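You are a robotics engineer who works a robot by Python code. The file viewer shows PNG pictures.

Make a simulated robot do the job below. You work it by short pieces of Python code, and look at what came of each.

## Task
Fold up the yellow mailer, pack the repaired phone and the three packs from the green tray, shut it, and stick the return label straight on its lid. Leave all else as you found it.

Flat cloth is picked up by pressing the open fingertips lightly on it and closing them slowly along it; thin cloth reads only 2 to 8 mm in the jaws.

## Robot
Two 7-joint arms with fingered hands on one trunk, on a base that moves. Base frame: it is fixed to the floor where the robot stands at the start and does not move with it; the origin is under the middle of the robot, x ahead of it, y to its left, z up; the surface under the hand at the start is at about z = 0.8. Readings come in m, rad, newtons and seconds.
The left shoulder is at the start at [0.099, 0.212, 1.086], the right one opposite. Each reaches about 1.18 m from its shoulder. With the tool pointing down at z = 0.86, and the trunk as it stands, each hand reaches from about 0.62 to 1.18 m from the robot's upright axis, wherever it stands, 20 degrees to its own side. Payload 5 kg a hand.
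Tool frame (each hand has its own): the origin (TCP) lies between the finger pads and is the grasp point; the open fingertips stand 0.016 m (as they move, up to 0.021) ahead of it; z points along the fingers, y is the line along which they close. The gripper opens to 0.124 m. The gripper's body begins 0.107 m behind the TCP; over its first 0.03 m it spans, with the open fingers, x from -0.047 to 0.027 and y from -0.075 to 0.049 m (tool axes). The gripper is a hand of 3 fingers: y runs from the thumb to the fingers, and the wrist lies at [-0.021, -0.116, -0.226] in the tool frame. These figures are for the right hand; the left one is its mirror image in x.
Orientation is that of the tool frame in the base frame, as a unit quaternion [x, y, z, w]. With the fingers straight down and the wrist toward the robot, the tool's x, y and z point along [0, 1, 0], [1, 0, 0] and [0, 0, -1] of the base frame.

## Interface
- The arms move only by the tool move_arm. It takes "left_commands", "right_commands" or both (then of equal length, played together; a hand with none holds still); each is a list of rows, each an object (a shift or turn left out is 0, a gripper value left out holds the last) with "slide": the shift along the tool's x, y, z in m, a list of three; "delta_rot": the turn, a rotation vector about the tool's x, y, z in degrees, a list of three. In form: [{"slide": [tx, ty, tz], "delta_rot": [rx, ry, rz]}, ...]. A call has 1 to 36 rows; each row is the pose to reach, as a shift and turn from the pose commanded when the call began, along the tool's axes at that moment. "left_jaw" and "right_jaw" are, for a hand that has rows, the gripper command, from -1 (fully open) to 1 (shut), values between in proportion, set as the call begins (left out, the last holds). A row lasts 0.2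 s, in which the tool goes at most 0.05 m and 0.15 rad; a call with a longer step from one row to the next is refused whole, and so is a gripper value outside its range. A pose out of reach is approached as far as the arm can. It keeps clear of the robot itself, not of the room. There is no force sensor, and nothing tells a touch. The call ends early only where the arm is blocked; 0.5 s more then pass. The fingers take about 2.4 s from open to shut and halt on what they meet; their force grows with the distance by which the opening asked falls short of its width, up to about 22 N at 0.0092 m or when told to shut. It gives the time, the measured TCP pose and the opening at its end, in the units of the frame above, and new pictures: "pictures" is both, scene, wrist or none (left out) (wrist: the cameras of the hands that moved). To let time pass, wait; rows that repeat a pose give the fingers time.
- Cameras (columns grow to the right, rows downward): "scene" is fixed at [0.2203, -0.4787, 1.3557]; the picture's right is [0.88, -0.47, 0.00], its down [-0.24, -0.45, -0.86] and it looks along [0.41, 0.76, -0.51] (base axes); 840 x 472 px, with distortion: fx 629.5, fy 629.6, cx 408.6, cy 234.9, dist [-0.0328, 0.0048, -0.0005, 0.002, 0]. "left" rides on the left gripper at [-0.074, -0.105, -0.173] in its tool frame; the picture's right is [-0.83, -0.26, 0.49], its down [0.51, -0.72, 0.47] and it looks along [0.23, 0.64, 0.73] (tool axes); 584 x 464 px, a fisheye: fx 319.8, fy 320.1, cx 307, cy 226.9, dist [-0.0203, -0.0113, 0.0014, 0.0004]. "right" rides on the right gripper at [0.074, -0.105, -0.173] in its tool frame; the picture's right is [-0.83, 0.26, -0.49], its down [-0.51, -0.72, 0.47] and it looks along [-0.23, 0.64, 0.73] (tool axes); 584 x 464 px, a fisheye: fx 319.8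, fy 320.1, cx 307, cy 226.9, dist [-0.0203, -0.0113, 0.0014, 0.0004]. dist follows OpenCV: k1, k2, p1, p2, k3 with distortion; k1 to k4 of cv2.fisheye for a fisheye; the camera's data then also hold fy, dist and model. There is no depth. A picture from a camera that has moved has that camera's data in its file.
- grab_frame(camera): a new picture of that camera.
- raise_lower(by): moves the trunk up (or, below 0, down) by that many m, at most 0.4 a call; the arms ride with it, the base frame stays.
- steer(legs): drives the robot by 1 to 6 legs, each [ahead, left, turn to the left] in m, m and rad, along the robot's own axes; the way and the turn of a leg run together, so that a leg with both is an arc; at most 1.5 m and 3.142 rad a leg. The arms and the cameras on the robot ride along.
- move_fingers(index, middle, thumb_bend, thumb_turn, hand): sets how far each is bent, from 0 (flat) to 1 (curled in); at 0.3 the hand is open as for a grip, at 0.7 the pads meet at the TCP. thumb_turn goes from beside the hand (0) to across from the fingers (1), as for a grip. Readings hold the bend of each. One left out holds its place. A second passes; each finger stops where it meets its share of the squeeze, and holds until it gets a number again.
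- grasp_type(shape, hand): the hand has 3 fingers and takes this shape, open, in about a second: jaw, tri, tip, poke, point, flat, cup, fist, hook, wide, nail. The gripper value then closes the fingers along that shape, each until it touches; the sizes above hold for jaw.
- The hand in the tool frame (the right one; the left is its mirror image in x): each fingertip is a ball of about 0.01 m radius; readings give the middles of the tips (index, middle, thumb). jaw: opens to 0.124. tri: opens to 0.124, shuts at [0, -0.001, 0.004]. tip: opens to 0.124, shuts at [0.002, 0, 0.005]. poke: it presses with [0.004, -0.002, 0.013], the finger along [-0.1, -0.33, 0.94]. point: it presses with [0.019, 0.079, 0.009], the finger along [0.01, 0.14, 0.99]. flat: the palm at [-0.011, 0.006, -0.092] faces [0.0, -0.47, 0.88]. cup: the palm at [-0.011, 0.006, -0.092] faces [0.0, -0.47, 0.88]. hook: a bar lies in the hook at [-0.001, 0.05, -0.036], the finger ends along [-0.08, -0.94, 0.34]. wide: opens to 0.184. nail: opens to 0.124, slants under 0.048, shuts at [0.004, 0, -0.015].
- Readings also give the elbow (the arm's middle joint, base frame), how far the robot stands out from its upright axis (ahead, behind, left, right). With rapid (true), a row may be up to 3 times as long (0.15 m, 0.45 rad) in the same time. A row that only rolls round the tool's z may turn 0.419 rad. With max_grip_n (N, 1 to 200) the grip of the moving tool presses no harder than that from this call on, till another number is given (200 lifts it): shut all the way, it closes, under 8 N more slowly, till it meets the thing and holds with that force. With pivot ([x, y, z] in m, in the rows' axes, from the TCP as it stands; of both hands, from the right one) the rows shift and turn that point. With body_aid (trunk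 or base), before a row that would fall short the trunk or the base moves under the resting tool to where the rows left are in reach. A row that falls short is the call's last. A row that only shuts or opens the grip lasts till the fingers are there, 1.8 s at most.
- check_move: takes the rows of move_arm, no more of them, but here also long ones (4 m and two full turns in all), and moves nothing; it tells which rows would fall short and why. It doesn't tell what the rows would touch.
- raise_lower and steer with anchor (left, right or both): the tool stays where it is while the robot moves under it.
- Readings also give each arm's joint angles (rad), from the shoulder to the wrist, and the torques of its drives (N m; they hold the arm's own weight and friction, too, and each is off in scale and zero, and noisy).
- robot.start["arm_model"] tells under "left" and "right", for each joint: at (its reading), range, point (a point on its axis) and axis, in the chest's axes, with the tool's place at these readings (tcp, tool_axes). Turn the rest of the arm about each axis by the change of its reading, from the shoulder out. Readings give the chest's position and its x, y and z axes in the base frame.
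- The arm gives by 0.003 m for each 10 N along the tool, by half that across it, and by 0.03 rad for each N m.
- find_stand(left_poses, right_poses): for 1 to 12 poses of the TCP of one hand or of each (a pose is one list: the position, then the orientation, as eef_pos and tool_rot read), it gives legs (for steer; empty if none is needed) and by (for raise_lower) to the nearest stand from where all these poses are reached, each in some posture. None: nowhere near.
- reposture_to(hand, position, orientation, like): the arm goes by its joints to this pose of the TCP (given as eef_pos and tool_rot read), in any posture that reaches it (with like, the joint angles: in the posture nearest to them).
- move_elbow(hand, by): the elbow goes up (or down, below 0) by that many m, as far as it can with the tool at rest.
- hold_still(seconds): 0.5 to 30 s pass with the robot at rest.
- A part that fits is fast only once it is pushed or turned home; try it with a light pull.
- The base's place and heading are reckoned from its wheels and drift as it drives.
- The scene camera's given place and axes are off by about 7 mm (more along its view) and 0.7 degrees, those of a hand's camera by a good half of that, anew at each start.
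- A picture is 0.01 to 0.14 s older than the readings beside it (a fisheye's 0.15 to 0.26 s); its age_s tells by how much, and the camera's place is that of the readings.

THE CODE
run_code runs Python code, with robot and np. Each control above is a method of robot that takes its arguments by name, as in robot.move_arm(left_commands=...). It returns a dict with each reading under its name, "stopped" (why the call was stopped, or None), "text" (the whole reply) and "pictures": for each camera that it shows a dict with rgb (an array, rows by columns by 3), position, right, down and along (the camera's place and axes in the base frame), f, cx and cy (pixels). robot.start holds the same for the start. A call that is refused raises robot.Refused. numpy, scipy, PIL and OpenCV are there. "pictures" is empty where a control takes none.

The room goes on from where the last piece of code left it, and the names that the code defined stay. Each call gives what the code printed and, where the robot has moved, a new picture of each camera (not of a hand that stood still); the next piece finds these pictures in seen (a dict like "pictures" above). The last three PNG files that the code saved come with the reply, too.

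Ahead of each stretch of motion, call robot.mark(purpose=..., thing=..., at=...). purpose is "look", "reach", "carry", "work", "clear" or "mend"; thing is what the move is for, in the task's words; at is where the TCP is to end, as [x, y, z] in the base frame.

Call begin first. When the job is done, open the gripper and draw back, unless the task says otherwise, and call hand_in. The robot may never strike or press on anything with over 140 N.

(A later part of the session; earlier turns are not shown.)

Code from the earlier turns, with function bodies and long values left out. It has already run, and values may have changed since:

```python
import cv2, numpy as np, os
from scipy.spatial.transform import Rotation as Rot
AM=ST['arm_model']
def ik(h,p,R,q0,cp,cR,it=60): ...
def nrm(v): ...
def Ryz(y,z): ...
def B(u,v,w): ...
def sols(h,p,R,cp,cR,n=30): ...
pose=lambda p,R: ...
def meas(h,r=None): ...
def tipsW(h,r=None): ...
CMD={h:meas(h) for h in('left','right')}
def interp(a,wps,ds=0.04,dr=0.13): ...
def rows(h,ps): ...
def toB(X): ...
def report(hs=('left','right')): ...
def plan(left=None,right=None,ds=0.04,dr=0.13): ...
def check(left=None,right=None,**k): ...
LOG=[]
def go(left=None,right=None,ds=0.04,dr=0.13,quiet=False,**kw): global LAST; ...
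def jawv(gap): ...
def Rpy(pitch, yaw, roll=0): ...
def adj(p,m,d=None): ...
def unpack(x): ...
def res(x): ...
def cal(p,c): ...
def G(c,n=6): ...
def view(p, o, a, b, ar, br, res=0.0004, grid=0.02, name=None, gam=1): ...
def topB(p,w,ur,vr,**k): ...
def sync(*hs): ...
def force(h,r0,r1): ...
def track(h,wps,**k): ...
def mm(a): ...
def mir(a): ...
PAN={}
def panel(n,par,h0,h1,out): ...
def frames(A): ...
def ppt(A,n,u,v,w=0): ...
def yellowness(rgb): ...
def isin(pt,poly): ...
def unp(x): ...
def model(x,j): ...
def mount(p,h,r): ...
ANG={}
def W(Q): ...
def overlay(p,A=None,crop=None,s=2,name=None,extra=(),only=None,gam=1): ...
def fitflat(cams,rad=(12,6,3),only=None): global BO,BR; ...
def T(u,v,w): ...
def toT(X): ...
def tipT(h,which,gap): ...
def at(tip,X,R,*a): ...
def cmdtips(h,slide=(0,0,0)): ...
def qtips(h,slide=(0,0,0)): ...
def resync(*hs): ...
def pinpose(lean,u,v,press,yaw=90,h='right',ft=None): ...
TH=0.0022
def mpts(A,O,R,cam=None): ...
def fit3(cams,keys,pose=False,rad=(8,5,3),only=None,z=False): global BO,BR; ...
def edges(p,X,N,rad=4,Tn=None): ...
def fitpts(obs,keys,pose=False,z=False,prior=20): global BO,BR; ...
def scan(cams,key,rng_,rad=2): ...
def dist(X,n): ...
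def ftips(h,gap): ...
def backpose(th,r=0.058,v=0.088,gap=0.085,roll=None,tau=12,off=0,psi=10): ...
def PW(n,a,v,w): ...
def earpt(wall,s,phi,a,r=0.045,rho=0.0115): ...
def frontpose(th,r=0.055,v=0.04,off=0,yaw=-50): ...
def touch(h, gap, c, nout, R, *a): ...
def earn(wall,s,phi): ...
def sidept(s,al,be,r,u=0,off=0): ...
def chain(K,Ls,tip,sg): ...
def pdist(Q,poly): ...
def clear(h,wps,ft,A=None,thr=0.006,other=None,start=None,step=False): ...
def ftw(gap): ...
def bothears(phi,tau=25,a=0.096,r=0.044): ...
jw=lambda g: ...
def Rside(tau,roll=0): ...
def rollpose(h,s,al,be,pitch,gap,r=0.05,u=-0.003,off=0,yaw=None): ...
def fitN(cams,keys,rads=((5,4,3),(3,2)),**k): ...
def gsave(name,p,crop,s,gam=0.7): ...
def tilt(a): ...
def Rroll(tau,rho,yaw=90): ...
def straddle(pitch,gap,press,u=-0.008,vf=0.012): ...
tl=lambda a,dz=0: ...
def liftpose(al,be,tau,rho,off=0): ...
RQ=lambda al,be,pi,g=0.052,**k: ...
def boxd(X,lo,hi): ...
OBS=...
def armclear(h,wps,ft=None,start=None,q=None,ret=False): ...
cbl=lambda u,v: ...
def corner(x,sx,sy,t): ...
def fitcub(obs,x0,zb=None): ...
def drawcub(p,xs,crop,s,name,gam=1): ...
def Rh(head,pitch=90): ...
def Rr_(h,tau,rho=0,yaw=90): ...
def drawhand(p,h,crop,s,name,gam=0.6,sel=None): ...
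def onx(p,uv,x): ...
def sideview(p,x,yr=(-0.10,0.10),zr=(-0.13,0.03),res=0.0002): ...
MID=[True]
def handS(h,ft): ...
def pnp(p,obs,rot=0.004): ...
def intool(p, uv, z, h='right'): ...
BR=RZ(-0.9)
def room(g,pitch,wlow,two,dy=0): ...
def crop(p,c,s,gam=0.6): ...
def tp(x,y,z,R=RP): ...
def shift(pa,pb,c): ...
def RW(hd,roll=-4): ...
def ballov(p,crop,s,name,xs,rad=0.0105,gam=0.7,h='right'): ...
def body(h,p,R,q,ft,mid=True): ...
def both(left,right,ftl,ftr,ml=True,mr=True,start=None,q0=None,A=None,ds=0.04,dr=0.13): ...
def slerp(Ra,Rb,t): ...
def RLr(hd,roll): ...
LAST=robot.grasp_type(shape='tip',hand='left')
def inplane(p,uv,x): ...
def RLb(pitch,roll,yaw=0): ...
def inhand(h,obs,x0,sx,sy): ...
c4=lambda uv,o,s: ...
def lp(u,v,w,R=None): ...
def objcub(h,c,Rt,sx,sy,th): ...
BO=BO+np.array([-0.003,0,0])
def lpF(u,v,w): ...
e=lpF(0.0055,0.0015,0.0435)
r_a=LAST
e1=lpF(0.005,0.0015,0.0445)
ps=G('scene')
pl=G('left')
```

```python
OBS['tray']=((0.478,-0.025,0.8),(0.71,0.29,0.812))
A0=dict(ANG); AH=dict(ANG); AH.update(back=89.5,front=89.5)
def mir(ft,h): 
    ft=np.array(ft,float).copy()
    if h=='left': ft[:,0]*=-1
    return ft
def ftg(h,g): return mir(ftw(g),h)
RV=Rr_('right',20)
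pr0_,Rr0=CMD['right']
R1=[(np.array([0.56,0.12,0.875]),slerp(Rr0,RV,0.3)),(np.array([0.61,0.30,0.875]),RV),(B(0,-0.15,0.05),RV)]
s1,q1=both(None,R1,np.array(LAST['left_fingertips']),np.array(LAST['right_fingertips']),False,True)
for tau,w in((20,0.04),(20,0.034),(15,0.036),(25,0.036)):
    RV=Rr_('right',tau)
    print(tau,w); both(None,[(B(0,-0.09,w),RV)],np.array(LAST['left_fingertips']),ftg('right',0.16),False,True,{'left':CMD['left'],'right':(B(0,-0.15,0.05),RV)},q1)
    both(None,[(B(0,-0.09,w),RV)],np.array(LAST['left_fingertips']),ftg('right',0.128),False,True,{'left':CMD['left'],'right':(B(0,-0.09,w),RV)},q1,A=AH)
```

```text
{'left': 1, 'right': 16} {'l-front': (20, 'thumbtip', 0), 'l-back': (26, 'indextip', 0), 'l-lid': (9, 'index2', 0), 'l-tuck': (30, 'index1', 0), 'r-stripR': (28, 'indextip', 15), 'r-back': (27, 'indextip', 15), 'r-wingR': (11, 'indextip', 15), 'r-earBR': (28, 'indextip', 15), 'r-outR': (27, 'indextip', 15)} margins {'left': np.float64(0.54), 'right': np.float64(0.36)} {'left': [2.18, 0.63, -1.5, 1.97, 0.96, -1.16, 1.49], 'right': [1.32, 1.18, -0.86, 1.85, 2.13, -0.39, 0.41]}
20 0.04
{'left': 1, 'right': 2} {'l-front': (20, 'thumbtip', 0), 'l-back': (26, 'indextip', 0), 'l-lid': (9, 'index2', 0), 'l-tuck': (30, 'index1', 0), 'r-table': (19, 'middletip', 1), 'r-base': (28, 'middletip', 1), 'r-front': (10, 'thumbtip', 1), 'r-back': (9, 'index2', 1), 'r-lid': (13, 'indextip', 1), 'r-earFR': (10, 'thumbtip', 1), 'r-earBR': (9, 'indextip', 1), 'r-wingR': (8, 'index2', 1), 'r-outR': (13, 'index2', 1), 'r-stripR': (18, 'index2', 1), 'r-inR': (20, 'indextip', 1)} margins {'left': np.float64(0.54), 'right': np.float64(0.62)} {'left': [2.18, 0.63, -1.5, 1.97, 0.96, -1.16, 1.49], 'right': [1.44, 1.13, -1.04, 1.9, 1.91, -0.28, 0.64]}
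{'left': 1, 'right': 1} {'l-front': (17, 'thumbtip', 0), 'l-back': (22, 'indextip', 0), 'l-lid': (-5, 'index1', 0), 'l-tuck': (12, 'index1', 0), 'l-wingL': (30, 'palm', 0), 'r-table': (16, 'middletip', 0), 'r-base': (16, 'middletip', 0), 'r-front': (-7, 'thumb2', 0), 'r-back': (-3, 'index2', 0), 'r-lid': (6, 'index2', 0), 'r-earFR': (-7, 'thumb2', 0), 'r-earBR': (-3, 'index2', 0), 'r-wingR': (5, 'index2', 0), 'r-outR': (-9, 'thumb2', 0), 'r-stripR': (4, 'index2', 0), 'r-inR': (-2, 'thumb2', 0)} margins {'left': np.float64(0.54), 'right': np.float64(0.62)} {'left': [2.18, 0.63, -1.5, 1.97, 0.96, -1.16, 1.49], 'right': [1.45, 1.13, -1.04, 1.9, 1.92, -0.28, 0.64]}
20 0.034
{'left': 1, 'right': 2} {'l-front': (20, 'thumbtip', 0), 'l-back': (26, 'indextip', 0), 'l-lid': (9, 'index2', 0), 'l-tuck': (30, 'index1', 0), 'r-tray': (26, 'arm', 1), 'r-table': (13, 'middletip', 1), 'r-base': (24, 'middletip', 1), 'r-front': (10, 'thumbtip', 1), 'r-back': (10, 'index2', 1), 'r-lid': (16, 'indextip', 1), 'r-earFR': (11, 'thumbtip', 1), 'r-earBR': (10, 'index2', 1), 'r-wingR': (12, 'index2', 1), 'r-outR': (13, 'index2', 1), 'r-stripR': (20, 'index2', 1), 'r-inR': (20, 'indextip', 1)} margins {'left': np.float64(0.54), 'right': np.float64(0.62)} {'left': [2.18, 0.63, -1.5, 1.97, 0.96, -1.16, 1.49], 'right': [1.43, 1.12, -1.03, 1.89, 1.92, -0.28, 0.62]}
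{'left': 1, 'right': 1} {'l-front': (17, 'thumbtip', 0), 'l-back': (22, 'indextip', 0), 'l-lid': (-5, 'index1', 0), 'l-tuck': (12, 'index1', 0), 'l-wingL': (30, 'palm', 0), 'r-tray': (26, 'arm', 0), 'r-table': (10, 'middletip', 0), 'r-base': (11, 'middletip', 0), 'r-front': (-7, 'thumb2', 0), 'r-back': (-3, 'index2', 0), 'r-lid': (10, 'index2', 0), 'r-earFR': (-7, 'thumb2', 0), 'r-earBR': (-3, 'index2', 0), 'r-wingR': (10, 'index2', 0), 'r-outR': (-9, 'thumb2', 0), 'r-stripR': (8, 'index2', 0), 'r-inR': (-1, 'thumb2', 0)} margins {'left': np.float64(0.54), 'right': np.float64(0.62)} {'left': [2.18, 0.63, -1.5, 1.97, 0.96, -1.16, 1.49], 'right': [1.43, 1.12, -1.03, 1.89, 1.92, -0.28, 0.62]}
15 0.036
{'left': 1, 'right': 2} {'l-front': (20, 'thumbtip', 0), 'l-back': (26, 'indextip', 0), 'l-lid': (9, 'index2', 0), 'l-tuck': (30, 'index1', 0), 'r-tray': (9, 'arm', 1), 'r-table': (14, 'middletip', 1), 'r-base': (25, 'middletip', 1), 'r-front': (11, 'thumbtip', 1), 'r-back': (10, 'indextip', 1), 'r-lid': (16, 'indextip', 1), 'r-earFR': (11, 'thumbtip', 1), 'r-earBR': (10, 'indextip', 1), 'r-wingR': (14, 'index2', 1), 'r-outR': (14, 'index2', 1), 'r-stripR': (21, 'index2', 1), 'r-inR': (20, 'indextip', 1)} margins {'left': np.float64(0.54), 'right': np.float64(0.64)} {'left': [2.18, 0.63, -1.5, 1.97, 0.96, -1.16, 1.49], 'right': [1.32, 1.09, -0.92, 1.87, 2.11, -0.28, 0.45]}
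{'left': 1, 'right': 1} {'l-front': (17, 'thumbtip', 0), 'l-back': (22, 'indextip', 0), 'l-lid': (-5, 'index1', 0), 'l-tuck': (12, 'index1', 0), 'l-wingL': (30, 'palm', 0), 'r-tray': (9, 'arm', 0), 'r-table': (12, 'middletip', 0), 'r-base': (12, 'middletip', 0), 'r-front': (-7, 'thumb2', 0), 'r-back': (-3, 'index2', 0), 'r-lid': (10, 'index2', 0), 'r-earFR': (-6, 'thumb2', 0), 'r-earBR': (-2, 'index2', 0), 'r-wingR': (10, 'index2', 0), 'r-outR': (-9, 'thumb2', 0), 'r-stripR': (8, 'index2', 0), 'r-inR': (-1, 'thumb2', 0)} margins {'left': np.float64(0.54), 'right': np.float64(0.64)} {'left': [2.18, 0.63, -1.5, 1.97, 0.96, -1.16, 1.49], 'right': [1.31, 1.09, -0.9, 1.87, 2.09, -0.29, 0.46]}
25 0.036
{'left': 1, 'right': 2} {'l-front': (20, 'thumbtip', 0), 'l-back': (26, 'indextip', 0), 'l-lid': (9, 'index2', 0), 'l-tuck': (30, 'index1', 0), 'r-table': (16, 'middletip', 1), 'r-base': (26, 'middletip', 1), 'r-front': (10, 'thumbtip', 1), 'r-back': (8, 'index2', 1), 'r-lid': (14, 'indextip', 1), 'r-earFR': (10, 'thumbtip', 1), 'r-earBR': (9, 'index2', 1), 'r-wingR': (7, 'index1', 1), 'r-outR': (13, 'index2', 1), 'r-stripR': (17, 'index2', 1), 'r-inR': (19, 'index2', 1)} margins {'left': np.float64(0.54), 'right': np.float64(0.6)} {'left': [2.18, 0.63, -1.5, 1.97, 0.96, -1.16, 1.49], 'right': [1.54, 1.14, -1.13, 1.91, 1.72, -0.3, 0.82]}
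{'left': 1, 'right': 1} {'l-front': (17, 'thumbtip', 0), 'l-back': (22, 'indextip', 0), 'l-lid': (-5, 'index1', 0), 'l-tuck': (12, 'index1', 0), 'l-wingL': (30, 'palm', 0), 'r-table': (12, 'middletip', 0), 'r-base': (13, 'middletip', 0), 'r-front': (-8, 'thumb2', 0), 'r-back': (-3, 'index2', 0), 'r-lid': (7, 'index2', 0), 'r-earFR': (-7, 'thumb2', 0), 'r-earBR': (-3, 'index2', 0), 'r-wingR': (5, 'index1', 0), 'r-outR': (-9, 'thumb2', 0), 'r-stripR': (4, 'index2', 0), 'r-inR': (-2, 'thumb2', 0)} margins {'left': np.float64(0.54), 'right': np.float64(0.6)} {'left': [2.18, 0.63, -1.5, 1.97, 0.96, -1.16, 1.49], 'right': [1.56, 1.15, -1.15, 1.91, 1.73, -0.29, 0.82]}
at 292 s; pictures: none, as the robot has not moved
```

```python
_handS=handS
def handS(h,ft):
    ft=np.array(ft)
    if MID[0] and ft[1,2]<-0.04:   # middle finger curled away
        MID[0]=False;n,C,r=_handS(h,ft);MID[0]=True;s=1 if h=='right' else -1
        J=np.array([[-0.024*s,0.038,-0.10],[-0.02*s,0.039,-0.04],[-0.016*s,0.003,-0.042],ft[1]]);X=np.concatenate([np.linspace(a,b,5) for a,b in zip(J[:-1],J[1:])])
        return np.r_[n,['midc']*15],np.r_[C,X],np.r_[r,[0.011]*15]
    return _handS(h,ft)
def ftip(h,g):
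    f=mir([[0.0005,g/2+0.0095,0.005],[-0.013,-0.004,-0.058],[0.0005,-g/2-0.0105,0.0035]],h);return f
rb=0.0105
def ballon(A,n,a,v,side):  # side +1 inner face, -1 outer face
    return ppt(A,n,a,v,rb if side>0 else -TH-rb)
def pairpose(h,ft,Xf,Xt,d0,fi=0):
    # pose with finger ball fi at Xf and thumb ball at Xt (box frame), tool z as near d0 as can be
    a=nrm(ft[fi]-ft[2]);b=nrm(np.array([0,0,1.])-a*a[2]);A_=nrm(Xf-Xt);B_=nrm(d0-A_*(d0@A_))
    R=np.c_[A_,B_,np.cross(A_,B_)]@np.c_[a,b,np.cross(a,b)].T
    return (W(Xt)-BR@R@ft[2],BR@R)
def fork(mode,phi,D,v=0.076,a0=0.016,tau=20,yaw=0,ft=None,A=None):
    A=dict(A or AH);A['tuck']=phi
    a=a0+0.014*phi/100;Xa=ballon(A,'lid',0.25-a,v,1)
    ds=np.linspace(0.005,0.07,400);P=np.array([ballon(A,'tuck',0.25+ds[0],v,-1),ballon(A,'tuck',0.25+ds[-1],v,-1)]);P=P[0]+np.outer((ds-ds[0])/(ds[-1]-ds[0]),P[1]-P[0])
    i=np.abs(np.linalg.norm(P-Xa,axis=1)-D).argmin();Xp=P[i]
    d0=np.array([np.sin(np.radians(yaw)),-np.cos(np.radians(yaw))*np.cos(np.radians(tau)),-np.sin(np.radians(tau))])
    return (pairpose('left',ft,Xp,Xa,d0) if mode==1 else pairpose('left',ft,Xa,Xp,d0)),A,ds[i]
def probe(h,pose,ft,A,q,thr=0.006):
    q,X,rd,nm,e=body(h,pose[0],pose[1],q,ft,True);lo,hi=np.array(AM[h]['range']).T;Xb=toB(X);out=[]
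    for k,(Rp,t) in frames(A).items():
        Q=(Xb-t)@Rp;kk=np.abs(Q[:,2])<rd+0.02
        if kk.any():
            d=pdist(Q[kk],PAN[k]['out'])-rd[kk];N=nm[kk]
            for u in set(N[d<thr]): out.append((round(d[N==u].min()*1000),str(u),k))
    D={k:boxd(X,*b)-rd for k,b in OBS.items()};D['table']=boxd(toT(X),(0,-3,-0.07),(0.5,0,0))-rd;D['wall']=0.985-X[:,0]-rd
    for k,d in D.items():
        if d.min()<0.02: out.append((round(d.min()*1000),str(nm[d.argmin()]),k))
    return q,'m %.2f e %.3f'%(np.min(np.r_[q-lo,hi-q]),e),sorted(out)
def slide_ik(h,a,b,q):
    cp=np.array(LAST['chest position']);cR=np.array(LAST['chest axes']).T
    for p,R in interp(a,[b],0.03,0.12): q,e,el=ik(h,p,R,q,cp,cR)
    return q
side=(B(0.03,0.22,0.19),Rr_('left',20))
qs=slide_ik('left',CMD['left'],side,np.array(LAST['left_joint angles']));print(qs.round(2))
for mode in (1,2):
  for ft,nm_ in((ftip('left',0.036),'tip'),(ftg('left',0.036),'jaw')):
    print('mode',mode,nm_);a=side;q=qs
    for phi in (0,25,50,75,105):
        pose,A,d=fork(mode,phi,np.linalg.norm(ft[0]-ft[2]),ft=ft);q=slide_ik('left',a,pose,q);a=pose
        q,m,out=probe('left',pose,ft,A,q);print(' ',phi,'d %.3f'%d,q.round(2),m,out)
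```

```text
[ 1.84  1.12 -1.19  1.86  1.96 -0.42  0.82]
mode 1 tip
  0 d 0.035 [ 1.2   0.29 -0.26  1.59  2.26 -0.72 -0.88] m 0.60 e 0.000 [(-1, 'index2', 'tuck'), (-1, 'indextip', 'tuck'), (0, 'thumbtip', 'lid')]
  25 d 0.034 [ 1.25  0.17 -0.17  1.42  2.37 -1.07 -1.18] m 0.49 e 0.000 [(0, 'indextip', 'tuck'), (0, 'thumbtip', 'lid'), (2, 'index2', 'tuck'), (4, 'thumb2', 'lid'), (4, 'thumb2', 'wingL'), (4, 'thumbtip', 'wingL')]
  50 d 0.036 [ 1.36  0.13 -0.15  1.23  2.43 -1.4  -1.41] m 0.44 e 0.000 [(-7, 'thumb1', 'wingL'), (-3, 'thumb2', 'wingL'), (-2, 'thumb2', 'lid'), (-2, 'thumbtip', 'lid'), (-2, 'thumbtip', 'wingL'), (0, 'indextip', 'tuck'), (5, 'index2', 'tuck')]
  75 d 0.043 [ 1.51  0.12 -0.18  1.03  2.42 -1.74 -1.65] m 0.26 e 0.000 [(-13, 'thumb1', 'wingL'), (-12, 'thumb2', 'wingL'), (-8, 'thumb2', 'lid'), (-8, 'thumbtip', 'lid'), (-8, 'thumbtip', 'wingL'), (0, 'indextip', 'tuck')]
  105 d 0.060 [ 1.69  0.21 -0.45  0.95  2.37 -2.01 -2.15] m 0.00 e 0.000 [(-11, 'thumb2', 'lid'), (-11, 'thumb2', 'wingL'), (-11, 'thumbtip', 'lid'), (-11, 'thumbtip', 'wingL'), (-4, 'thumb1', 'wingL'), (0, 'indextip', 'tuck')]
mode 1 jaw
  0 d 0.035 [ 1.2   0.34 -0.31  1.64  2.22 -0.6  -0.69] m 0.65 e 0.000 [(0, 'indextip', 'tuck'), (0, 'thumbtip', 'lid'), (3, 'index2', 'tuck')]
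  25 d 0.034 [ 1.23  0.2  -0.19  1.47  2.33 -0.96 -1.03] m 0.53 e 0.000 [(0, 'indextip', 'tuck'), (0, 'thumbtip', 'lid'), (5, 'thumbtip', 'wingL'), (6, 'index2', 'tuck')]
  50 d 0.037 [ 1.33  0.14 -0.16  1.28  2.4  -1.3  -1.27] m 0.46 e 0.000 [(-4, 'thumb1', 'wingL'), (0, 'indextip', 'tuck'), (0, 'thumb2', 'lid'), (0, 'thumb2', 'wingL'), (0, 'thumbtip', 'lid'), (0, 'thumbtip', 'wingL')]
  75 d 0.044 [ 1.47  0.12 -0.18  1.08  2.41 -1.65 -1.52] m 0.36 e 0.000 [(-17, 'thumb1', 'wingL'), (-13, 'thumb2', 'wingL'), (-6, 'thumb2', 'lid'), (-6, 'thumbtip', 'lid'), (-6, 'thumbtip', 'wingL'), (0, 'indextip', 'tuck')]
  105 d 0.060 [ 1.63  0.14 -0.26  0.97  2.26 -2.   -1.94] m 0.01 e 0.000 [(-12, 'thumb2', 'lid'), (-12, 'thumb2', 'wingL'), (-12, 'thumbtip', 'lid'), (-12, 'thumbtip', 'wingL'), (-7, 'thumb1', 'wingL'), (0, 'indextip', 'tuck')]
mode 2 tip
  0 d 0.035 [ 2.21  0.71 -1.48  1.45  2.38 -1.24  2.56] m 0.44 e 0.000 [(0, 'indextip', 'lid'), (0, 'thumbtip', 'tuck'), (4, 'index2', 'lid'), (5, 'index2', 'wingL'), (5, 'indextip', 'wingL'), (5, 'thumb2', 'tuck')]
  25 d 0.034 [ 2.17  0.76 -1.44  1.53  2.28 -1.13  2.33] m 0.59 e 0.000 [(-2, 'index1', 'wingL'), (-1, 'index2', 'lid'), (-1, 'index2', 'wingL'), (-1, 'indextip', 'lid'), (0, 'indextip', 'wingL'), (0, 'thumbtip', 'tuck')]
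  50 d 0.036 [ 2.13  0.79 -1.41  1.6   2.17 -1.03  2.1 ] m 0.69 e 0.000 [(-13, 'index1', 'wingL'), (-11, 'index2', 'wingL'), (-7, 'index2', 'lid'), (-5, 'indextip', 'lid'), (-3, 'indextip', 'wingL'), (0, 'thumbtip', 'tuck')]
  75 d 0.043 [ 2.1   0.83 -1.38  1.68  2.03 -0.92  1.85] m 0.83 e 0.000 [(-12, 'index2', 'lid'), (-12, 'index2', 'wingL'), (-10, 'indextip', 'lid'), (-6, 'indextip', 'wingL'), (-4, 'index1', 'wingL'), (0, 'thumbtip', 'tuck'), (4, 'midc', 'wingL')]
  105 d 0.060 [ 2.05  0.9  -1.4   1.84  1.7  -0.63  1.6 ] m 0.67 e 0.000 [(-11, 'index2', 'lid'), (-11, 'indextip', 'lid'), (-9, 'index2', 'wingL'), (-9, 'midc', 'wingL'), (-5, 'indextip', 'wingL'), (0, 'thumbtip', 'tuck'), (1, 'index1', 'wingL')]
mode 2 jaw
  0 d 0.035 [ 2.2   0.69 -1.48  1.4   2.47 -1.3   2.63] m 0.37 e 0.000 [(0, 'indextip', 'lid'), (0, 'thumbtip', 'tuck'), (6, 'thumb2', 'tuck')]
  25 d 0.034 [ 2.17  0.74 -1.45  1.49  2.36 -1.2   2.4 ] m 0.50 e 0.000 [(0, 'indextip', 'lid'), (0, 'thumbtip', 'tuck'), (4, 'index2', 'lid'), (4, 'index2', 'wingL'), (4, 'indextip', 'wingL')]
  50 d 0.037 [ 2.14  0.77 -1.42  1.56  2.25 -1.12  2.16] m 0.61 e 0.000 [(-5, 'index1', 'wingL'), (-3, 'index2', 'wingL'), (-2, 'index2', 'lid'), (-1, 'indextip', 'lid'), (0, 'indextip', 'wingL'), (0, 'thumbtip', 'tuck')]
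  75 d 0.044 [ 2.12  0.81 -1.4   1.64  2.1  -1.01  1.93] m 0.77 e 0.000 [(-13, 'index2', 'wingL'), (-12, 'index1', 'wingL'), (-8, 'index2', 'lid'), (-6, 'indextip', 'lid'), (-4, 'indextip', 'wingL'), (0, 'thumbtip', 'tuck')]
  105 d 0.060 [ 2.09  0.89 -1.42  1.82  1.75 -0.72  1.69] m 0.69 e 0.000 [(-13, 'middle1', 'wingL'), (-13, 'middle2', 'wingL'), (-11, 'index2', 'lid'), (-11, 'index2', 'wingL'), (-11, 'indextip', 'lid'), (-6, 'indextip', 'wingL'), (-3, 'index1', 'wingL'), (0, 'middle2', 'lid'), (0, 'thumbtip', 'tuck'), (1, 'middletip', 'lid'), (1, 'middletip', 'wingL')]
at 292 s; pictures: none, as the robot has not moved
```

```python
def fork1(phi,ft,v=0.074,yaw=0,tau=20,A=None,a0=0.017,da=0.012,pm=62):
    A=dict(A or AH);A['tuck']=min(phi,pm);D=np.linalg.norm(ft[0]-ft[2])
    a=a0+da*min(phi,pm)/pm;Xa=ballon(A,'lid',0.25-a,v,1)
    ds=np.linspace(0.005,0.07,400);P0,P1=ballon(A,'tuck',0.25+ds[0],v,-1),ballon(A,'tuck',0.25+ds[-1],v,-1);P=P0+np.outer((ds-ds[0])/(ds[-1]-ds[0]),P1-P0)
    i=np.abs(np.linalg.norm(P-Xa,axis=1)-D).argmin();Xp=P[i];d=ds[i]
    if phi>pm:
        A['tuck']=phi;Xn=ballon(A,'tuck',0.25+d+0.00018*(phi-pm),v,-1);Xa=Xa+Xn-Xp;Xp=Xn
    d0=np.array([np.sin(np.radians(yaw)),-np.cos(np.radians(yaw))*np.cos(np.radians(tau)),-np.sin(np.radians(tau))])
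    return pairpose('left',ft,Xp,Xa,d0),A,d
ft=ftg('left',0.042)
for y0,y1 in((0,0),(0,20),(5,30)):
    print('yaw',y0,y1);a=side;q=qs
    for phi in (0,20,40,62,85,108):
        pose,A,d=fork1(phi,ft,yaw=y0+(y1-y0)*min(phi,62)/62);q=slide_ik('left',a,pose,q);a=pose
        q,m,out=probe('left',pose,ft,A,q,0.008);print(' ',phi,'d %.3f'%d,q.round(2),m,out)
```

```text
yaw 0 0
  0 d 0.041 [ 1.2   0.31 -0.29  1.61  2.25 -0.66 -0.77] m 0.62 e 0.000 [(0, 'indextip', 'tuck'), (0, 'thumbtip', 'lid'), (3, 'index2', 'tuck')]
  20 d 0.039 [ 1.23  0.2  -0.2   1.47  2.34 -0.95 -1.03] m 0.52 e 0.000 [(0, 'indextip', 'tuck'), (0, 'thumbtip', 'lid'), (5, 'index2', 'tuck'), (6, 'thumb2', 'lid'), (6, 'thumb2', 'wingL'), (6, 'thumbtip', 'wingL')]
  40 d 0.039 [ 1.3   0.16 -0.17  1.33  2.4  -1.2  -1.22] m 0.47 e 0.000 [(-1, 'thumb1', 'wingL'), (0, 'indextip', 'tuck'), (0, 'thumbtip', 'lid'), (2, 'thumb2', 'lid'), (2, 'thumb2', 'wingL'), (2, 'thumbtip', 'wingL'), (7, 'index2', 'tuck')]
  62 d 0.042 [ 1.4   0.13 -0.17  1.17  2.42 -1.48 -1.41] m 0.44 e 0.000 [(-11, 'thumb1', 'wingL'), (-6, 'thumb2', 'wingL'), (-3, 'thumb2', 'lid'), (-3, 'thumbtip', 'lid'), (-3, 'thumbtip', 'wingL'), (0, 'indextip', 'tuck')]
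  85 d 0.042 [ 1.36  0.14 -0.17  1.22  2.42 -1.47 -1.41] m 0.44 e 0.000 [(0, 'indextip', 'tuck'), (2, 'thumb1', 'wingL'), (7, 'middletip', 'tuck'), (7, 'thumb2', 'wingL')]
  108 d 0.042 [ 1.33  0.14 -0.17  1.22  2.42 -1.49 -1.43] m 0.44 e 0.000 [(-3, 'middletip', 'tuck'), (0, 'indextip', 'tuck'), (18, 'arm', 'table')]
yaw 0 20
  0 d 0.041 [ 1.2   0.31 -0.29  1.61  2.25 -0.66 -0.77] m 0.62 e 0.000 [(0, 'indextip', 'tuck'), (0, 'thumbtip', 'lid'), (3, 'index2', 'tuck')]
  20 d 0.039 [ 1.19  0.22 -0.2   1.56  2.28 -0.82 -1.04] m 0.59 e 0.000 [(0, 'indextip', 'tuck'), (0, 'thumbtip', 'lid'), (4, 'index2', 'tuck'), (7, 'thumbtip', 'wingL')]
  40 d 0.039 [ 1.19  0.15 -0.13  1.52  2.3  -0.97 -1.28] m 0.55 e 0.000 [(0, 'indextip', 'tuck'), (0, 'thumbtip', 'lid'), (4, 'index2', 'tuck'), (7, 'thumb2', 'lid'), (7, 'thumb2', 'wingL'), (7, 'thumbtip', 'wingL'), (16, 'arm', 'table')]
  62 d 0.042 [ 1.21  0.09 -0.07  1.44  2.34 -1.17 -1.53] m 0.49 e 0.000 [(0, 'indextip', 'tuck'), (0, 'thumbtip', 'lid'), (4, 'thumb2', 'lid'), (5, 'index2', 'tuck'), (5, 'thumb2', 'wingL'), (5, 'thumbtip', 'wingL'), (7, 'arm', 'table')]
  85 d 0.042 [ 1.17  0.09 -0.07  1.47  2.34 -1.17 -1.54] m 0.49 e 0.000 [(0, 'indextip', 'tuck'), (6, 'arm', 'table'), (6, 'middletip', 'tuck')]
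  108 d 0.042 [ 1.14  0.09 -0.07  1.47  2.34 -1.19 -1.56] m 0.49 e 0.000 [(-3, 'middletip', 'tuck'), (0, 'indextip', 'tuck'), (5, 'arm', 'table')]
yaw 5 30
  0 d 0.041 [ 1.18  0.33 -0.3   1.67  2.16 -0.58 -0.72] m 0.70 e 0.000 [(0, 'indextip', 'tuck'), (0, 'thumbtip', 'lid'), (2, 'index2', 'tuck')]
  20 d 0.039 [ 1.14  0.22 -0.19  1.65  2.18 -0.71 -1.03] m 0.62 e 0.000 [(0, 'indextip', 'tuck'), (0, 'thumbtip', 'lid'), (2, 'index2', 'tuck')]
  40 d 0.039 [ 1.12  0.12 -0.1   1.62  2.21 -0.84 -1.31] m 0.52 e 0.000 [(0, 'indextip', 'tuck'), (0, 'thumbtip', 'lid'), (2, 'index2', 'tuck'), (5, 'arm', 'table')]
  62 d 0.042 [ 1.12  0.03 -0.02  1.56  2.27 -1.04 -1.6 ] m 0.43 e 0.000 [(-12, 'arm', 'table'), (0, 'indextip', 'tuck'), (0, 'thumbtip', 'lid'), (3, 'index2', 'tuck'), (8, 'thumb2', 'lid'), (8, 'thumbtip', 'wingL')]
  85 d 0.042 [ 1.08  0.03 -0.02  1.59  2.27 -1.04 -1.61] m 0.43 e 0.000 [(-11, 'arm', 'table'), (0, 'indextip', 'tuck'), (6, 'middletip', 'tuck'), (7, 'index2', 'tuck')]
  108 d 0.042 [ 1.05  0.02 -0.01  1.58  2.28 -1.07 -1.63] m 0.43 e 0.000 [(-10, 'arm', 'table'), (-3, 'middletip', 'tuck'), (0, 'indextip', 'tuck')]
at 292 s; pictures: none, as the robot has not moved
```

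```python
def fork2(phi,ft,v=0.074,yaw=0,tau=20,A=None,a0=0.017,da=0.012,pm=62,dv=0.0):
    A=dict(A or AH);A['tuck']=min(phi,pm);D=np.linalg.norm(ft[0]-ft[2])
    a=a0+da*min(phi,pm)/pm;Xa=ballon(A,'lid',0.25-a,v-dv,1)
    ds=np.linspace(0.005,0.07,400);P0,P1=ballon(A,'tuck',0.25+ds[0],v,-1),ballon(A,'tuck',0.25+ds[-1],v,-1);P=P0+np.outer((ds-ds[0])/(ds[-1]-ds[0]),P1-P0)
    i=np.abs(np.linalg.norm(P-Xa,axis=1)-D).argmin();Xp=P[i];d=ds[i]
    if phi>pm:
        A['tuck']=phi;Xn=ballon(A,'tuck',0.25+d+0.00018*(phi-pm),v,-1);Xa=Xa+Xn-Xp;Xp=Xn
    d0=np.array([np.sin(np.radians(yaw)),-np.cos(np.radians(yaw))*np.cos(np.radians(tau)),-np.sin(np.radians(tau))])
    return pairpose('left',ft,Xa,Xp,d0),A,d
for y0,y1,dv in((0,20,0),(8,32,0),(8,32,0.008)):
    print('yaw',y0,y1,dv);a=side;q=qs
    for phi in (0,20,40,62,85,108):
        pose,A,d=fork2(phi,ft,yaw=y0+(y1-y0)*min(phi,62)/62,dv=dv);q=slide_ik('left',a,pose,q);a=pose
        q,m,out=probe('left',pose,ft,A,q,0.008);print(' ',phi,'d %.3f'%d,q.round(2),m,out)
```

```text
yaw 0 20 0
  0 d 0.041 [ 2.2   0.7  -1.48  1.42  2.45 -1.27  2.59] m 0.41 e 0.000 [(0, 'indextip', 'lid'), (0, 'thumbtip', 'tuck'), (5, 'thumb2', 'tuck'), (7, 'index2', 'lid')]
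  20 d 0.039 [ 2.2   0.77 -1.48  1.58  2.31 -1.08  2.53] m 0.47 e 0.000 [(0, 'indextip', 'lid'), (0, 'thumbtip', 'tuck'), (5, 'index2', 'lid'), (5, 'thumb2', 'tuck'), (7, 'index2', 'wingL'), (7, 'indextip', 'wingL')]
  40 d 0.039 [ 2.2   0.84 -1.5   1.72  2.15 -0.88  2.51] m 0.49 e 0.000 [(0, 'indextip', 'lid'), (0, 'thumbtip', 'tuck'), (4, 'index2', 'lid'), (5, 'index2', 'wingL'), (6, 'indextip', 'wingL'), (6, 'thumb2', 'tuck')]
  62 d 0.042 [ 2.17  0.9  -1.53  1.84  1.95 -0.66  2.48] m 0.52 e 0.000 [(0, 'indextip', 'lid'), (0, 'thumbtip', 'tuck'), (1, 'index2', 'lid'), (2, 'index2', 'wingL'), (3, 'indextip', 'wingL'), (6, 'index1', 'wingL'), (7, 'thumb2', 'tuck')]
  85 d 0.042 [ 2.16  0.91 -1.54  1.88  1.93 -0.63  2.5 ] m 0.51 e 0.000 [(0, 'thumbtip', 'tuck')]
  108 d 0.042 [ 2.14  0.92 -1.56  1.9   1.91 -0.61  2.5 ] m 0.51 e 0.000 [(0, 'thumbtip', 'tuck')]
yaw 8 32 0
  0 d 0.041 [ 2.22  0.73 -1.48  1.51  2.36 -1.17  2.75] m 0.25 e 0.000 [(0, 'indextip', 'lid'), (0, 'thumbtip', 'tuck'), (3, 'thumb2', 'tuck')]
  20 d 0.039 [ 2.23  0.81 -1.51  1.69  2.17 -0.95  2.77] m 0.24 e 0.000 [(0, 'indextip', 'lid'), (0, 'thumbtip', 'tuck'), (2, 'thumb2', 'tuck'), (7, 'index2', 'lid')]
  40 d 0.039 [ 2.24  0.87 -1.56  1.84  1.94 -0.72  2.84] m 0.16 e 0.000 [(0, 'indextip', 'lid'), (0, 'thumbtip', 'tuck'), (2, 'thumb2', 'tuck'), (6, 'index2', 'lid')]
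  62 d 0.042 [ 2.25  0.92 -1.65  1.97  1.57 -0.47  3.  ] m 0.00 e 0.001 [(0, 'indextip', 'lid'), (0, 'thumbtip', 'tuck'), (3, 'thumb2', 'tuck'), (4, 'index2', 'lid'), (7, 'index2', 'wingL'), (7, 'indextip', 'wingL')]
  85 d 0.042 [ 2.04  0.93 -1.43  2.01  1.46 -0.57  3.  ] m 0.00 e 0.009 [(0, 'thumbtip', 'tuck'), (8, 'thumb2', 'tuck')]
  108 d 0.042 [ 1.83  0.91 -1.21  2.02  1.38 -0.67  3.  ] m 0.00 e 0.003 [(0, 'thumbtip', 'tuck')]
yaw 8 32 0.008
  0 d 0.040 [ 2.18  0.77 -1.47  1.56  2.41 -1.05  2.74] m 0.27 e 0.000 [(0, 'indextip', 'lid'), (0, 'thumbtip', 'tuck'), (2, 'thumb2', 'tuck')]
  20 d 0.038 [ 2.18  0.84 -1.5   1.72  2.24 -0.83  2.73] m 0.27 e 0.000 [(0, 'indextip', 'lid'), (0, 'thumbtip', 'tuck'), (1, 'thumb2', 'tuck'), (8, 'index2', 'lid')]
  40 d 0.038 [ 2.2   0.89 -1.56  1.86  2.03 -0.59  2.78] m 0.22 e 0.000 [(0, 'indextip', 'lid'), (0, 'thumbtip', 'tuck'), (1, 'thumb2', 'tuck'), (6, 'index2', 'lid')]
  62 d 0.041 [ 2.23  0.93 -1.69  1.97  1.67 -0.32  2.95] m 0.05 e 0.000 [(0, 'indextip', 'lid'), (0, 'thumbtip', 'tuck'), (1, 'thumb2', 'tuck'), (4, 'index2', 'lid')]
  85 d 0.041 [ 2.26  0.94 -1.76  2.    1.61 -0.27  3.  ] m 0.00 e 0.003 [(0, 'thumbtip', 'tuck'), (5, 'thumb2', 'tuck')]
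  108 d 0.041 [ 2.05  0.95 -1.54  2.01  1.49 -0.36  3.  ] m 0.00 e 0.010 [(0, 'thumbtip', 'tuck'), (7, 'middle1', 'inL'), (7, 'middle1', 'outL'), (7, 'middle1', 'stripL')]
at 292 s; pictures: none, as the robot has not moved
```

```python
ftF=ftg('left',0.042)
pF0,_,_=fork2(0,ftF,yaw=0)
def turn(pose,c,axis,deg):
    Rx=Rot.from_rotvec(np.radians(deg)*(BR@np.array(axis,float))).as_matrix();return (c+Rx@(pose[0]-c),Rx@pose[1])
pFa=turn(pF0,pF0[0],(0,1,0),8)
print((BR.T@pF0[1]).round(2),(BR.T@pFa[1]).round(2))
preL=(pFa[0]+BR@[0,0.115,0.0],pFa[1])
pl0,Rl0=CMD['left'];pr0_,Rr0=CMD['right'];RV=Rr_('right',20)
L1=[(B(-0.015,0.10,0.135),slerp(Rl0,Rr_('left',30,-15),0.6)),(B(0.02,0.185,0.18),Rr_('left',20,-55)),preL]
R1=[(np.array([0.56,0.12,0.875]),slerp(Rr0,RV,0.3)),(np.array([0.612,0.30,0.872]),RV),(B(0,-0.16,0.046),RV)]
s1,q1=both(L1,R1,np.array(LAST['left_fingertips']),np.array(LAST['right_fingertips']),True,True)
both(None,None,ftg('left',0.184),ftg('right',0.184),True,True,s1,q1)
both(None,None,ftg('left',0.184),ftg('right',0.184),True,True,s1,q1,A=AH)
both([pFa],None,ftg('left',0.184),ftg('right',0.184),True,True,s1,q1,A=AH)
both([pFa],None,ftF,ftg('right',0.184),True,True,s1,q1,A=AH)
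check(left=L1+[pFa]+[fork2(p,ftF,yaw=20*min(p,58)/58,pm=58)[0] for p in(0,20,40,58,85,108)],right=R1+[(B(0,-0.092,0.036),RV)])
```

```text
[[-0.84 -0.52  0.12]
 [-0.14 -0.   -0.99]
 [ 0.52 -0.85 -0.07]] [[-0.77 -0.63  0.11]
 [-0.14 -0.   -0.99]
 [ 0.63 -0.77 -0.09]]
{'left': 23, 'right': 16} {'l-front': (28, 'thumbtip', 0), 'l-lid': (12, 'index2', 0), 'l-tuck': (29, 'index1', 0), 'l-wingL': (13, 'index2', 6), 'r-wingR': (20, 'indextip', 15)} margins {'left': np.float64(0.37), 'right': np.float64(0.36)} {'left': [2.09, 0.78, -1.29, 1.3, 2.43, -1.55, 2.63], 'right': [1.29, 1.18, -0.83, 1.84, 2.17, -0.4, 0.37]}
{'left': 1, 'right': 1} {} margins {'left': np.float64(0.37), 'right': np.float64(0.67)} {'left': [2.09, 0.78, -1.29, 1.3, 2.43, -1.55, 2.63], 'right': [1.29, 1.18, -0.83, 1.84, 2.17, -0.4, 0.37]}
{'left': 1, 'right': 1} {} margins {'left': np.float64(0.37), 'right': np.float64(0.67)} {'left': [2.09, 0.78, -1.29, 1.3, 2.43, -1.55, 2.63], 'right': [1.29, 1.18, -0.83, 1.84, 2.17, -0.4, 0.37]}
{'left': 3, 'right': 1} {'l-wingL': (24, 'palm', 2)} margins {'left': np.float64(0.27), 'right': np.float64(0.67)} {'left': [2.1, 0.65, -1.31, 1.35, 2.4, -1.41, 2.73], 'right': [1.29, 1.18, -0.83, 1.84, 2.17, -0.4, 0.37]}
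{'left': 3, 'right': 1} {'l-lid': (4, 'indextip', 2), 'l-tuck': (4, 'thumbtip', 2), 'l-wingL': (4, 'indextip', 1)} margins {'left': np.float64(0.27), 'right': np.float64(0.67)} {'left': [2.1, 0.65, -1.31, 1.35, 2.4, -1.41, 2.73], 'right': [1.29, 1.18, -0.83, 1.84, 2.17, -0.4, 0.37]}
36 rows: every row is in reach
left fingertips at the last pose, as now bent (base frame): [[0.662, 0.652, 0.906], [0.628, 0.709, 0.955], [0.652, 0.655, 1.006]]
right fingertips at the last pose, as now bent (base frame): [[0.715, 0.495, 0.856], [0.627, 0.419, 0.849], [0.673, 0.467, 0.871]]
at 292 s; pictures: scene
```

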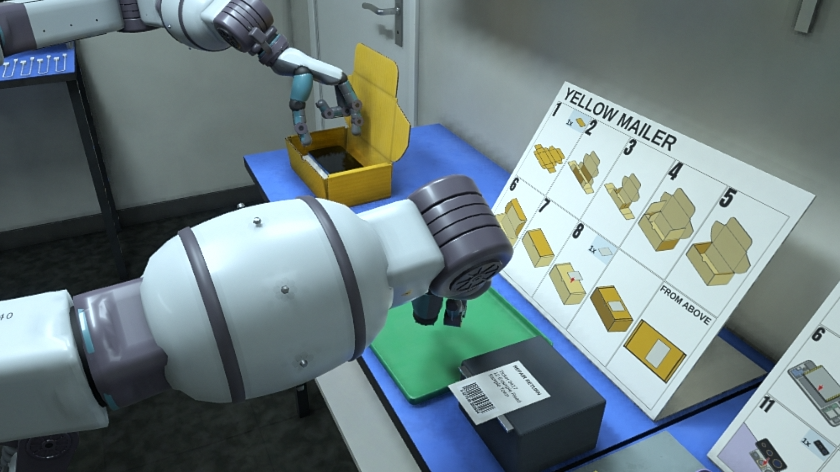

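```python
robot.mark(purpose='reach',thing='yellow mailer',at=B(0,-0.092,0.036).round(3).tolist())
go(left=L1,right=R1,dr=0.145,quiet=True)
LAST=robot.grasp_type(shape='wide',hand='right')
LAST=robot.grasp_type(shape='wide',hand='left')
report()
ps=G('scene');pr=G('right');pl=G('left')
overlay(pr,s=2,name='r.png');overlay(pl,s=2,name='l.png');
```

```text
t 298.9 stopped: None
left tcp [0.7011 0.7735 1.0018] B [0.0601 0.193  0.1993] err mm [-1.2  0.1 -2.2] rot err deg [-0.09  0.03 -0.11] gap 0.1761 bend [0.15, 0.18, 0.0, 1.0]
   tipsB [[0.0009, 0.2111, 0.1186], [-0.0153, 0.2057, 0.1363], [0.1224, 0.2097, 0.2809]] q [2.077, 0.775, -1.279, 1.302, 2.424, -1.555, 2.623] tau [29.52, 0.16, 29.68, -0.05, 1.22, 0.04, -0.16] elbow [0.336, 1.1721, 1.0537]
right tcp [0.6384 0.4216 0.85  ] B [ 0.0029 -0.1599  0.0475] err mm [2.9 0.1 1.5] rot err deg [-0.1   0.25 -0.02] gap 0.1842 bend [0.14, 0.16, 0.0, 1.0]
   tipsB [[0.1035, -0.1751, 0.063], [0.1052, -0.182, 0.0381], [-0.1002, -0.1785, 0.0548]] q [1.302, 1.176, -0.846, 1.831, 2.173, -0.405, 0.372] tau [28.5, 25.21, 16.89, 3.81, 0.74, 0.77, -0.35] elbow [0.1269, 0.005, 0.9404]
at 299 s; pictures: scene, right, left, r.png, l.png
```

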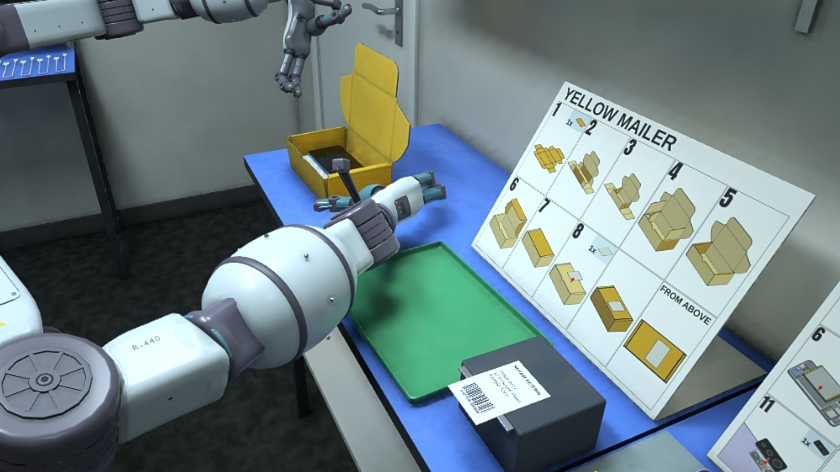

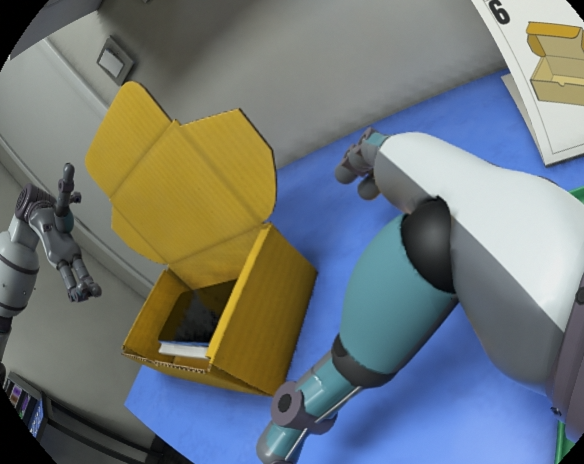

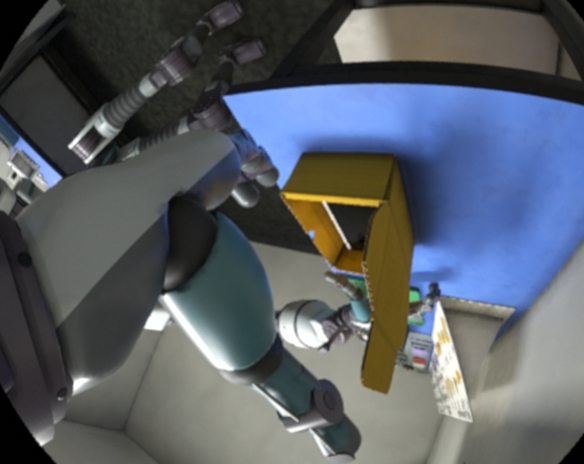

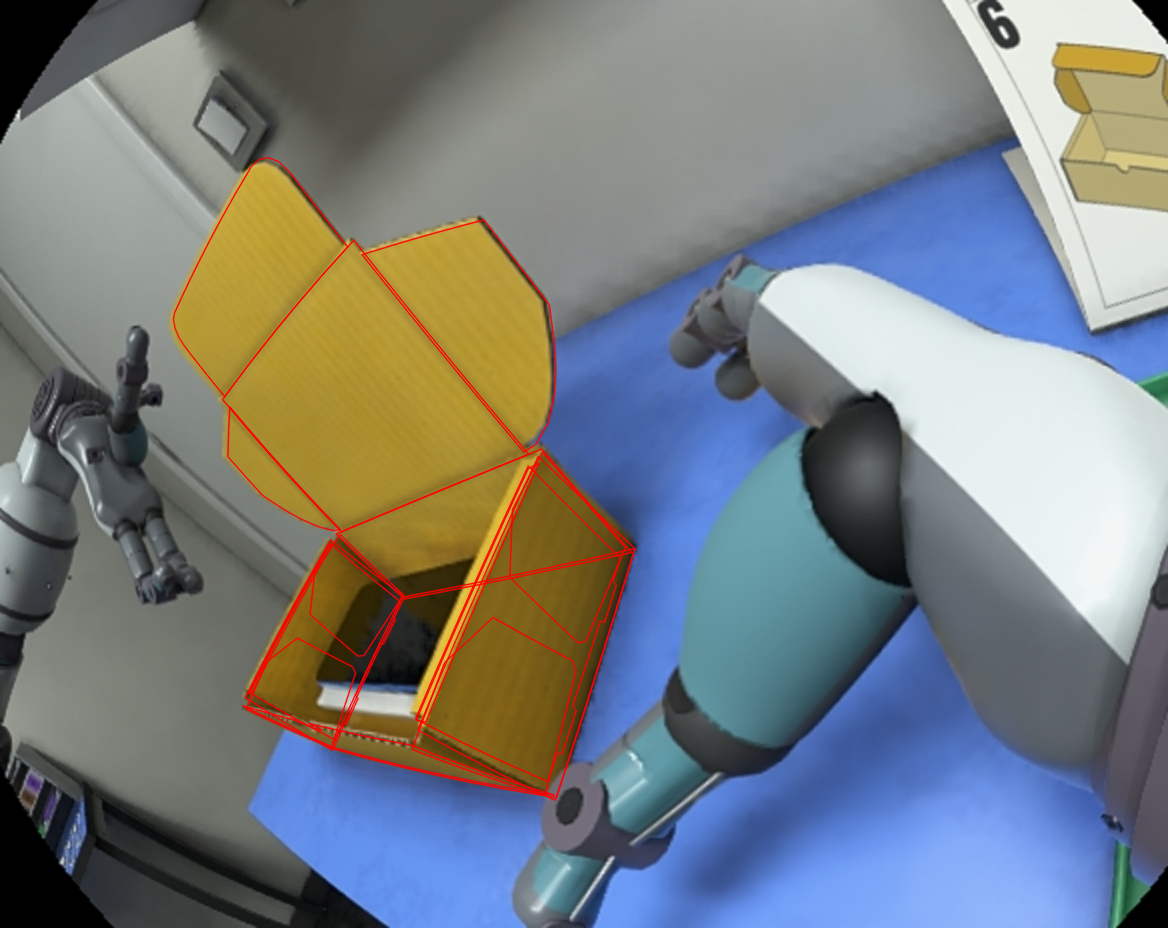

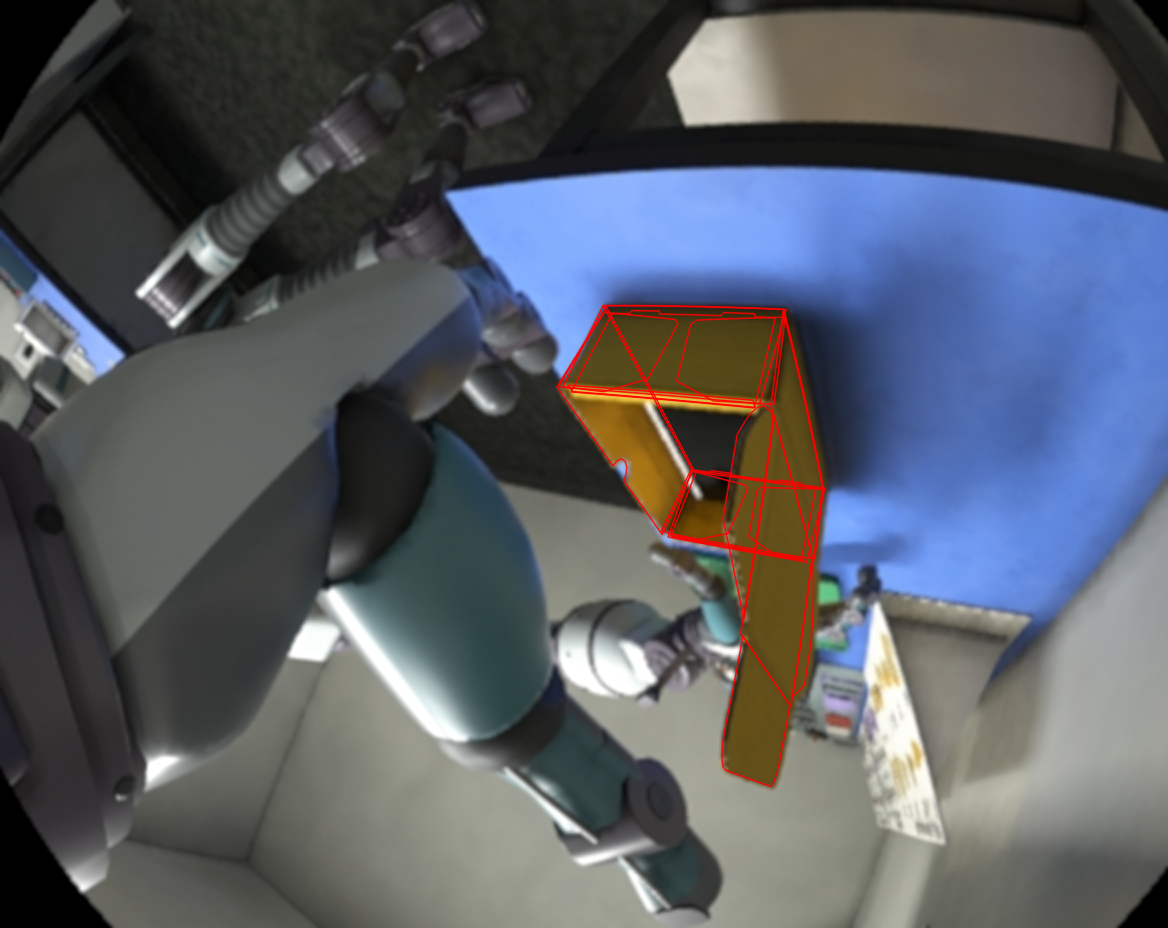

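```python
pV=B(-0.004,-0.090,0.035)
go(right=[(B(-0.003,-0.11,0.038),RV,0.025),(pV,RV,0.012)],right_jaw=jw(0.165),quiet=True)
go(right=[(pV,RV)]*4,right_jaw=1,max_grip_n=200)
ps=G('scene');pr=G('right');pl=G('left')
overlay(pr,AH,crop=(60,60,420,464),s=2.5,name='r.png');overlay(pl,AH,crop=(240,120,480,420),s=3.5,name='l.png');
```

```text
t 304.4 stopped: None
right tcp [0.6324 0.4904 0.8401] B [-0.0042 -0.0912  0.0376] err mm [-0.2 -1.2  2.6] rot err deg [ 0.01  0.   -0.09] gap 0.1283 bend [0.29, 0.29, 0.33, 0.98]
   tipsB [[0.0735, -0.0879, 0.0455], [0.0694, -0.0925, 0.0217], [-0.0743, -0.0883, 0.035]] q [1.454, 1.136, -1.063, 1.902, 1.934, -0.264, 0.625] tau [26.44, 18.81, 14.5, 4.34, 0.34, 0.3, -0.57] elbow [0.1565, 0.0154, 0.9445]
at 304 s; pictures: scene, right, r.png, l.png
```

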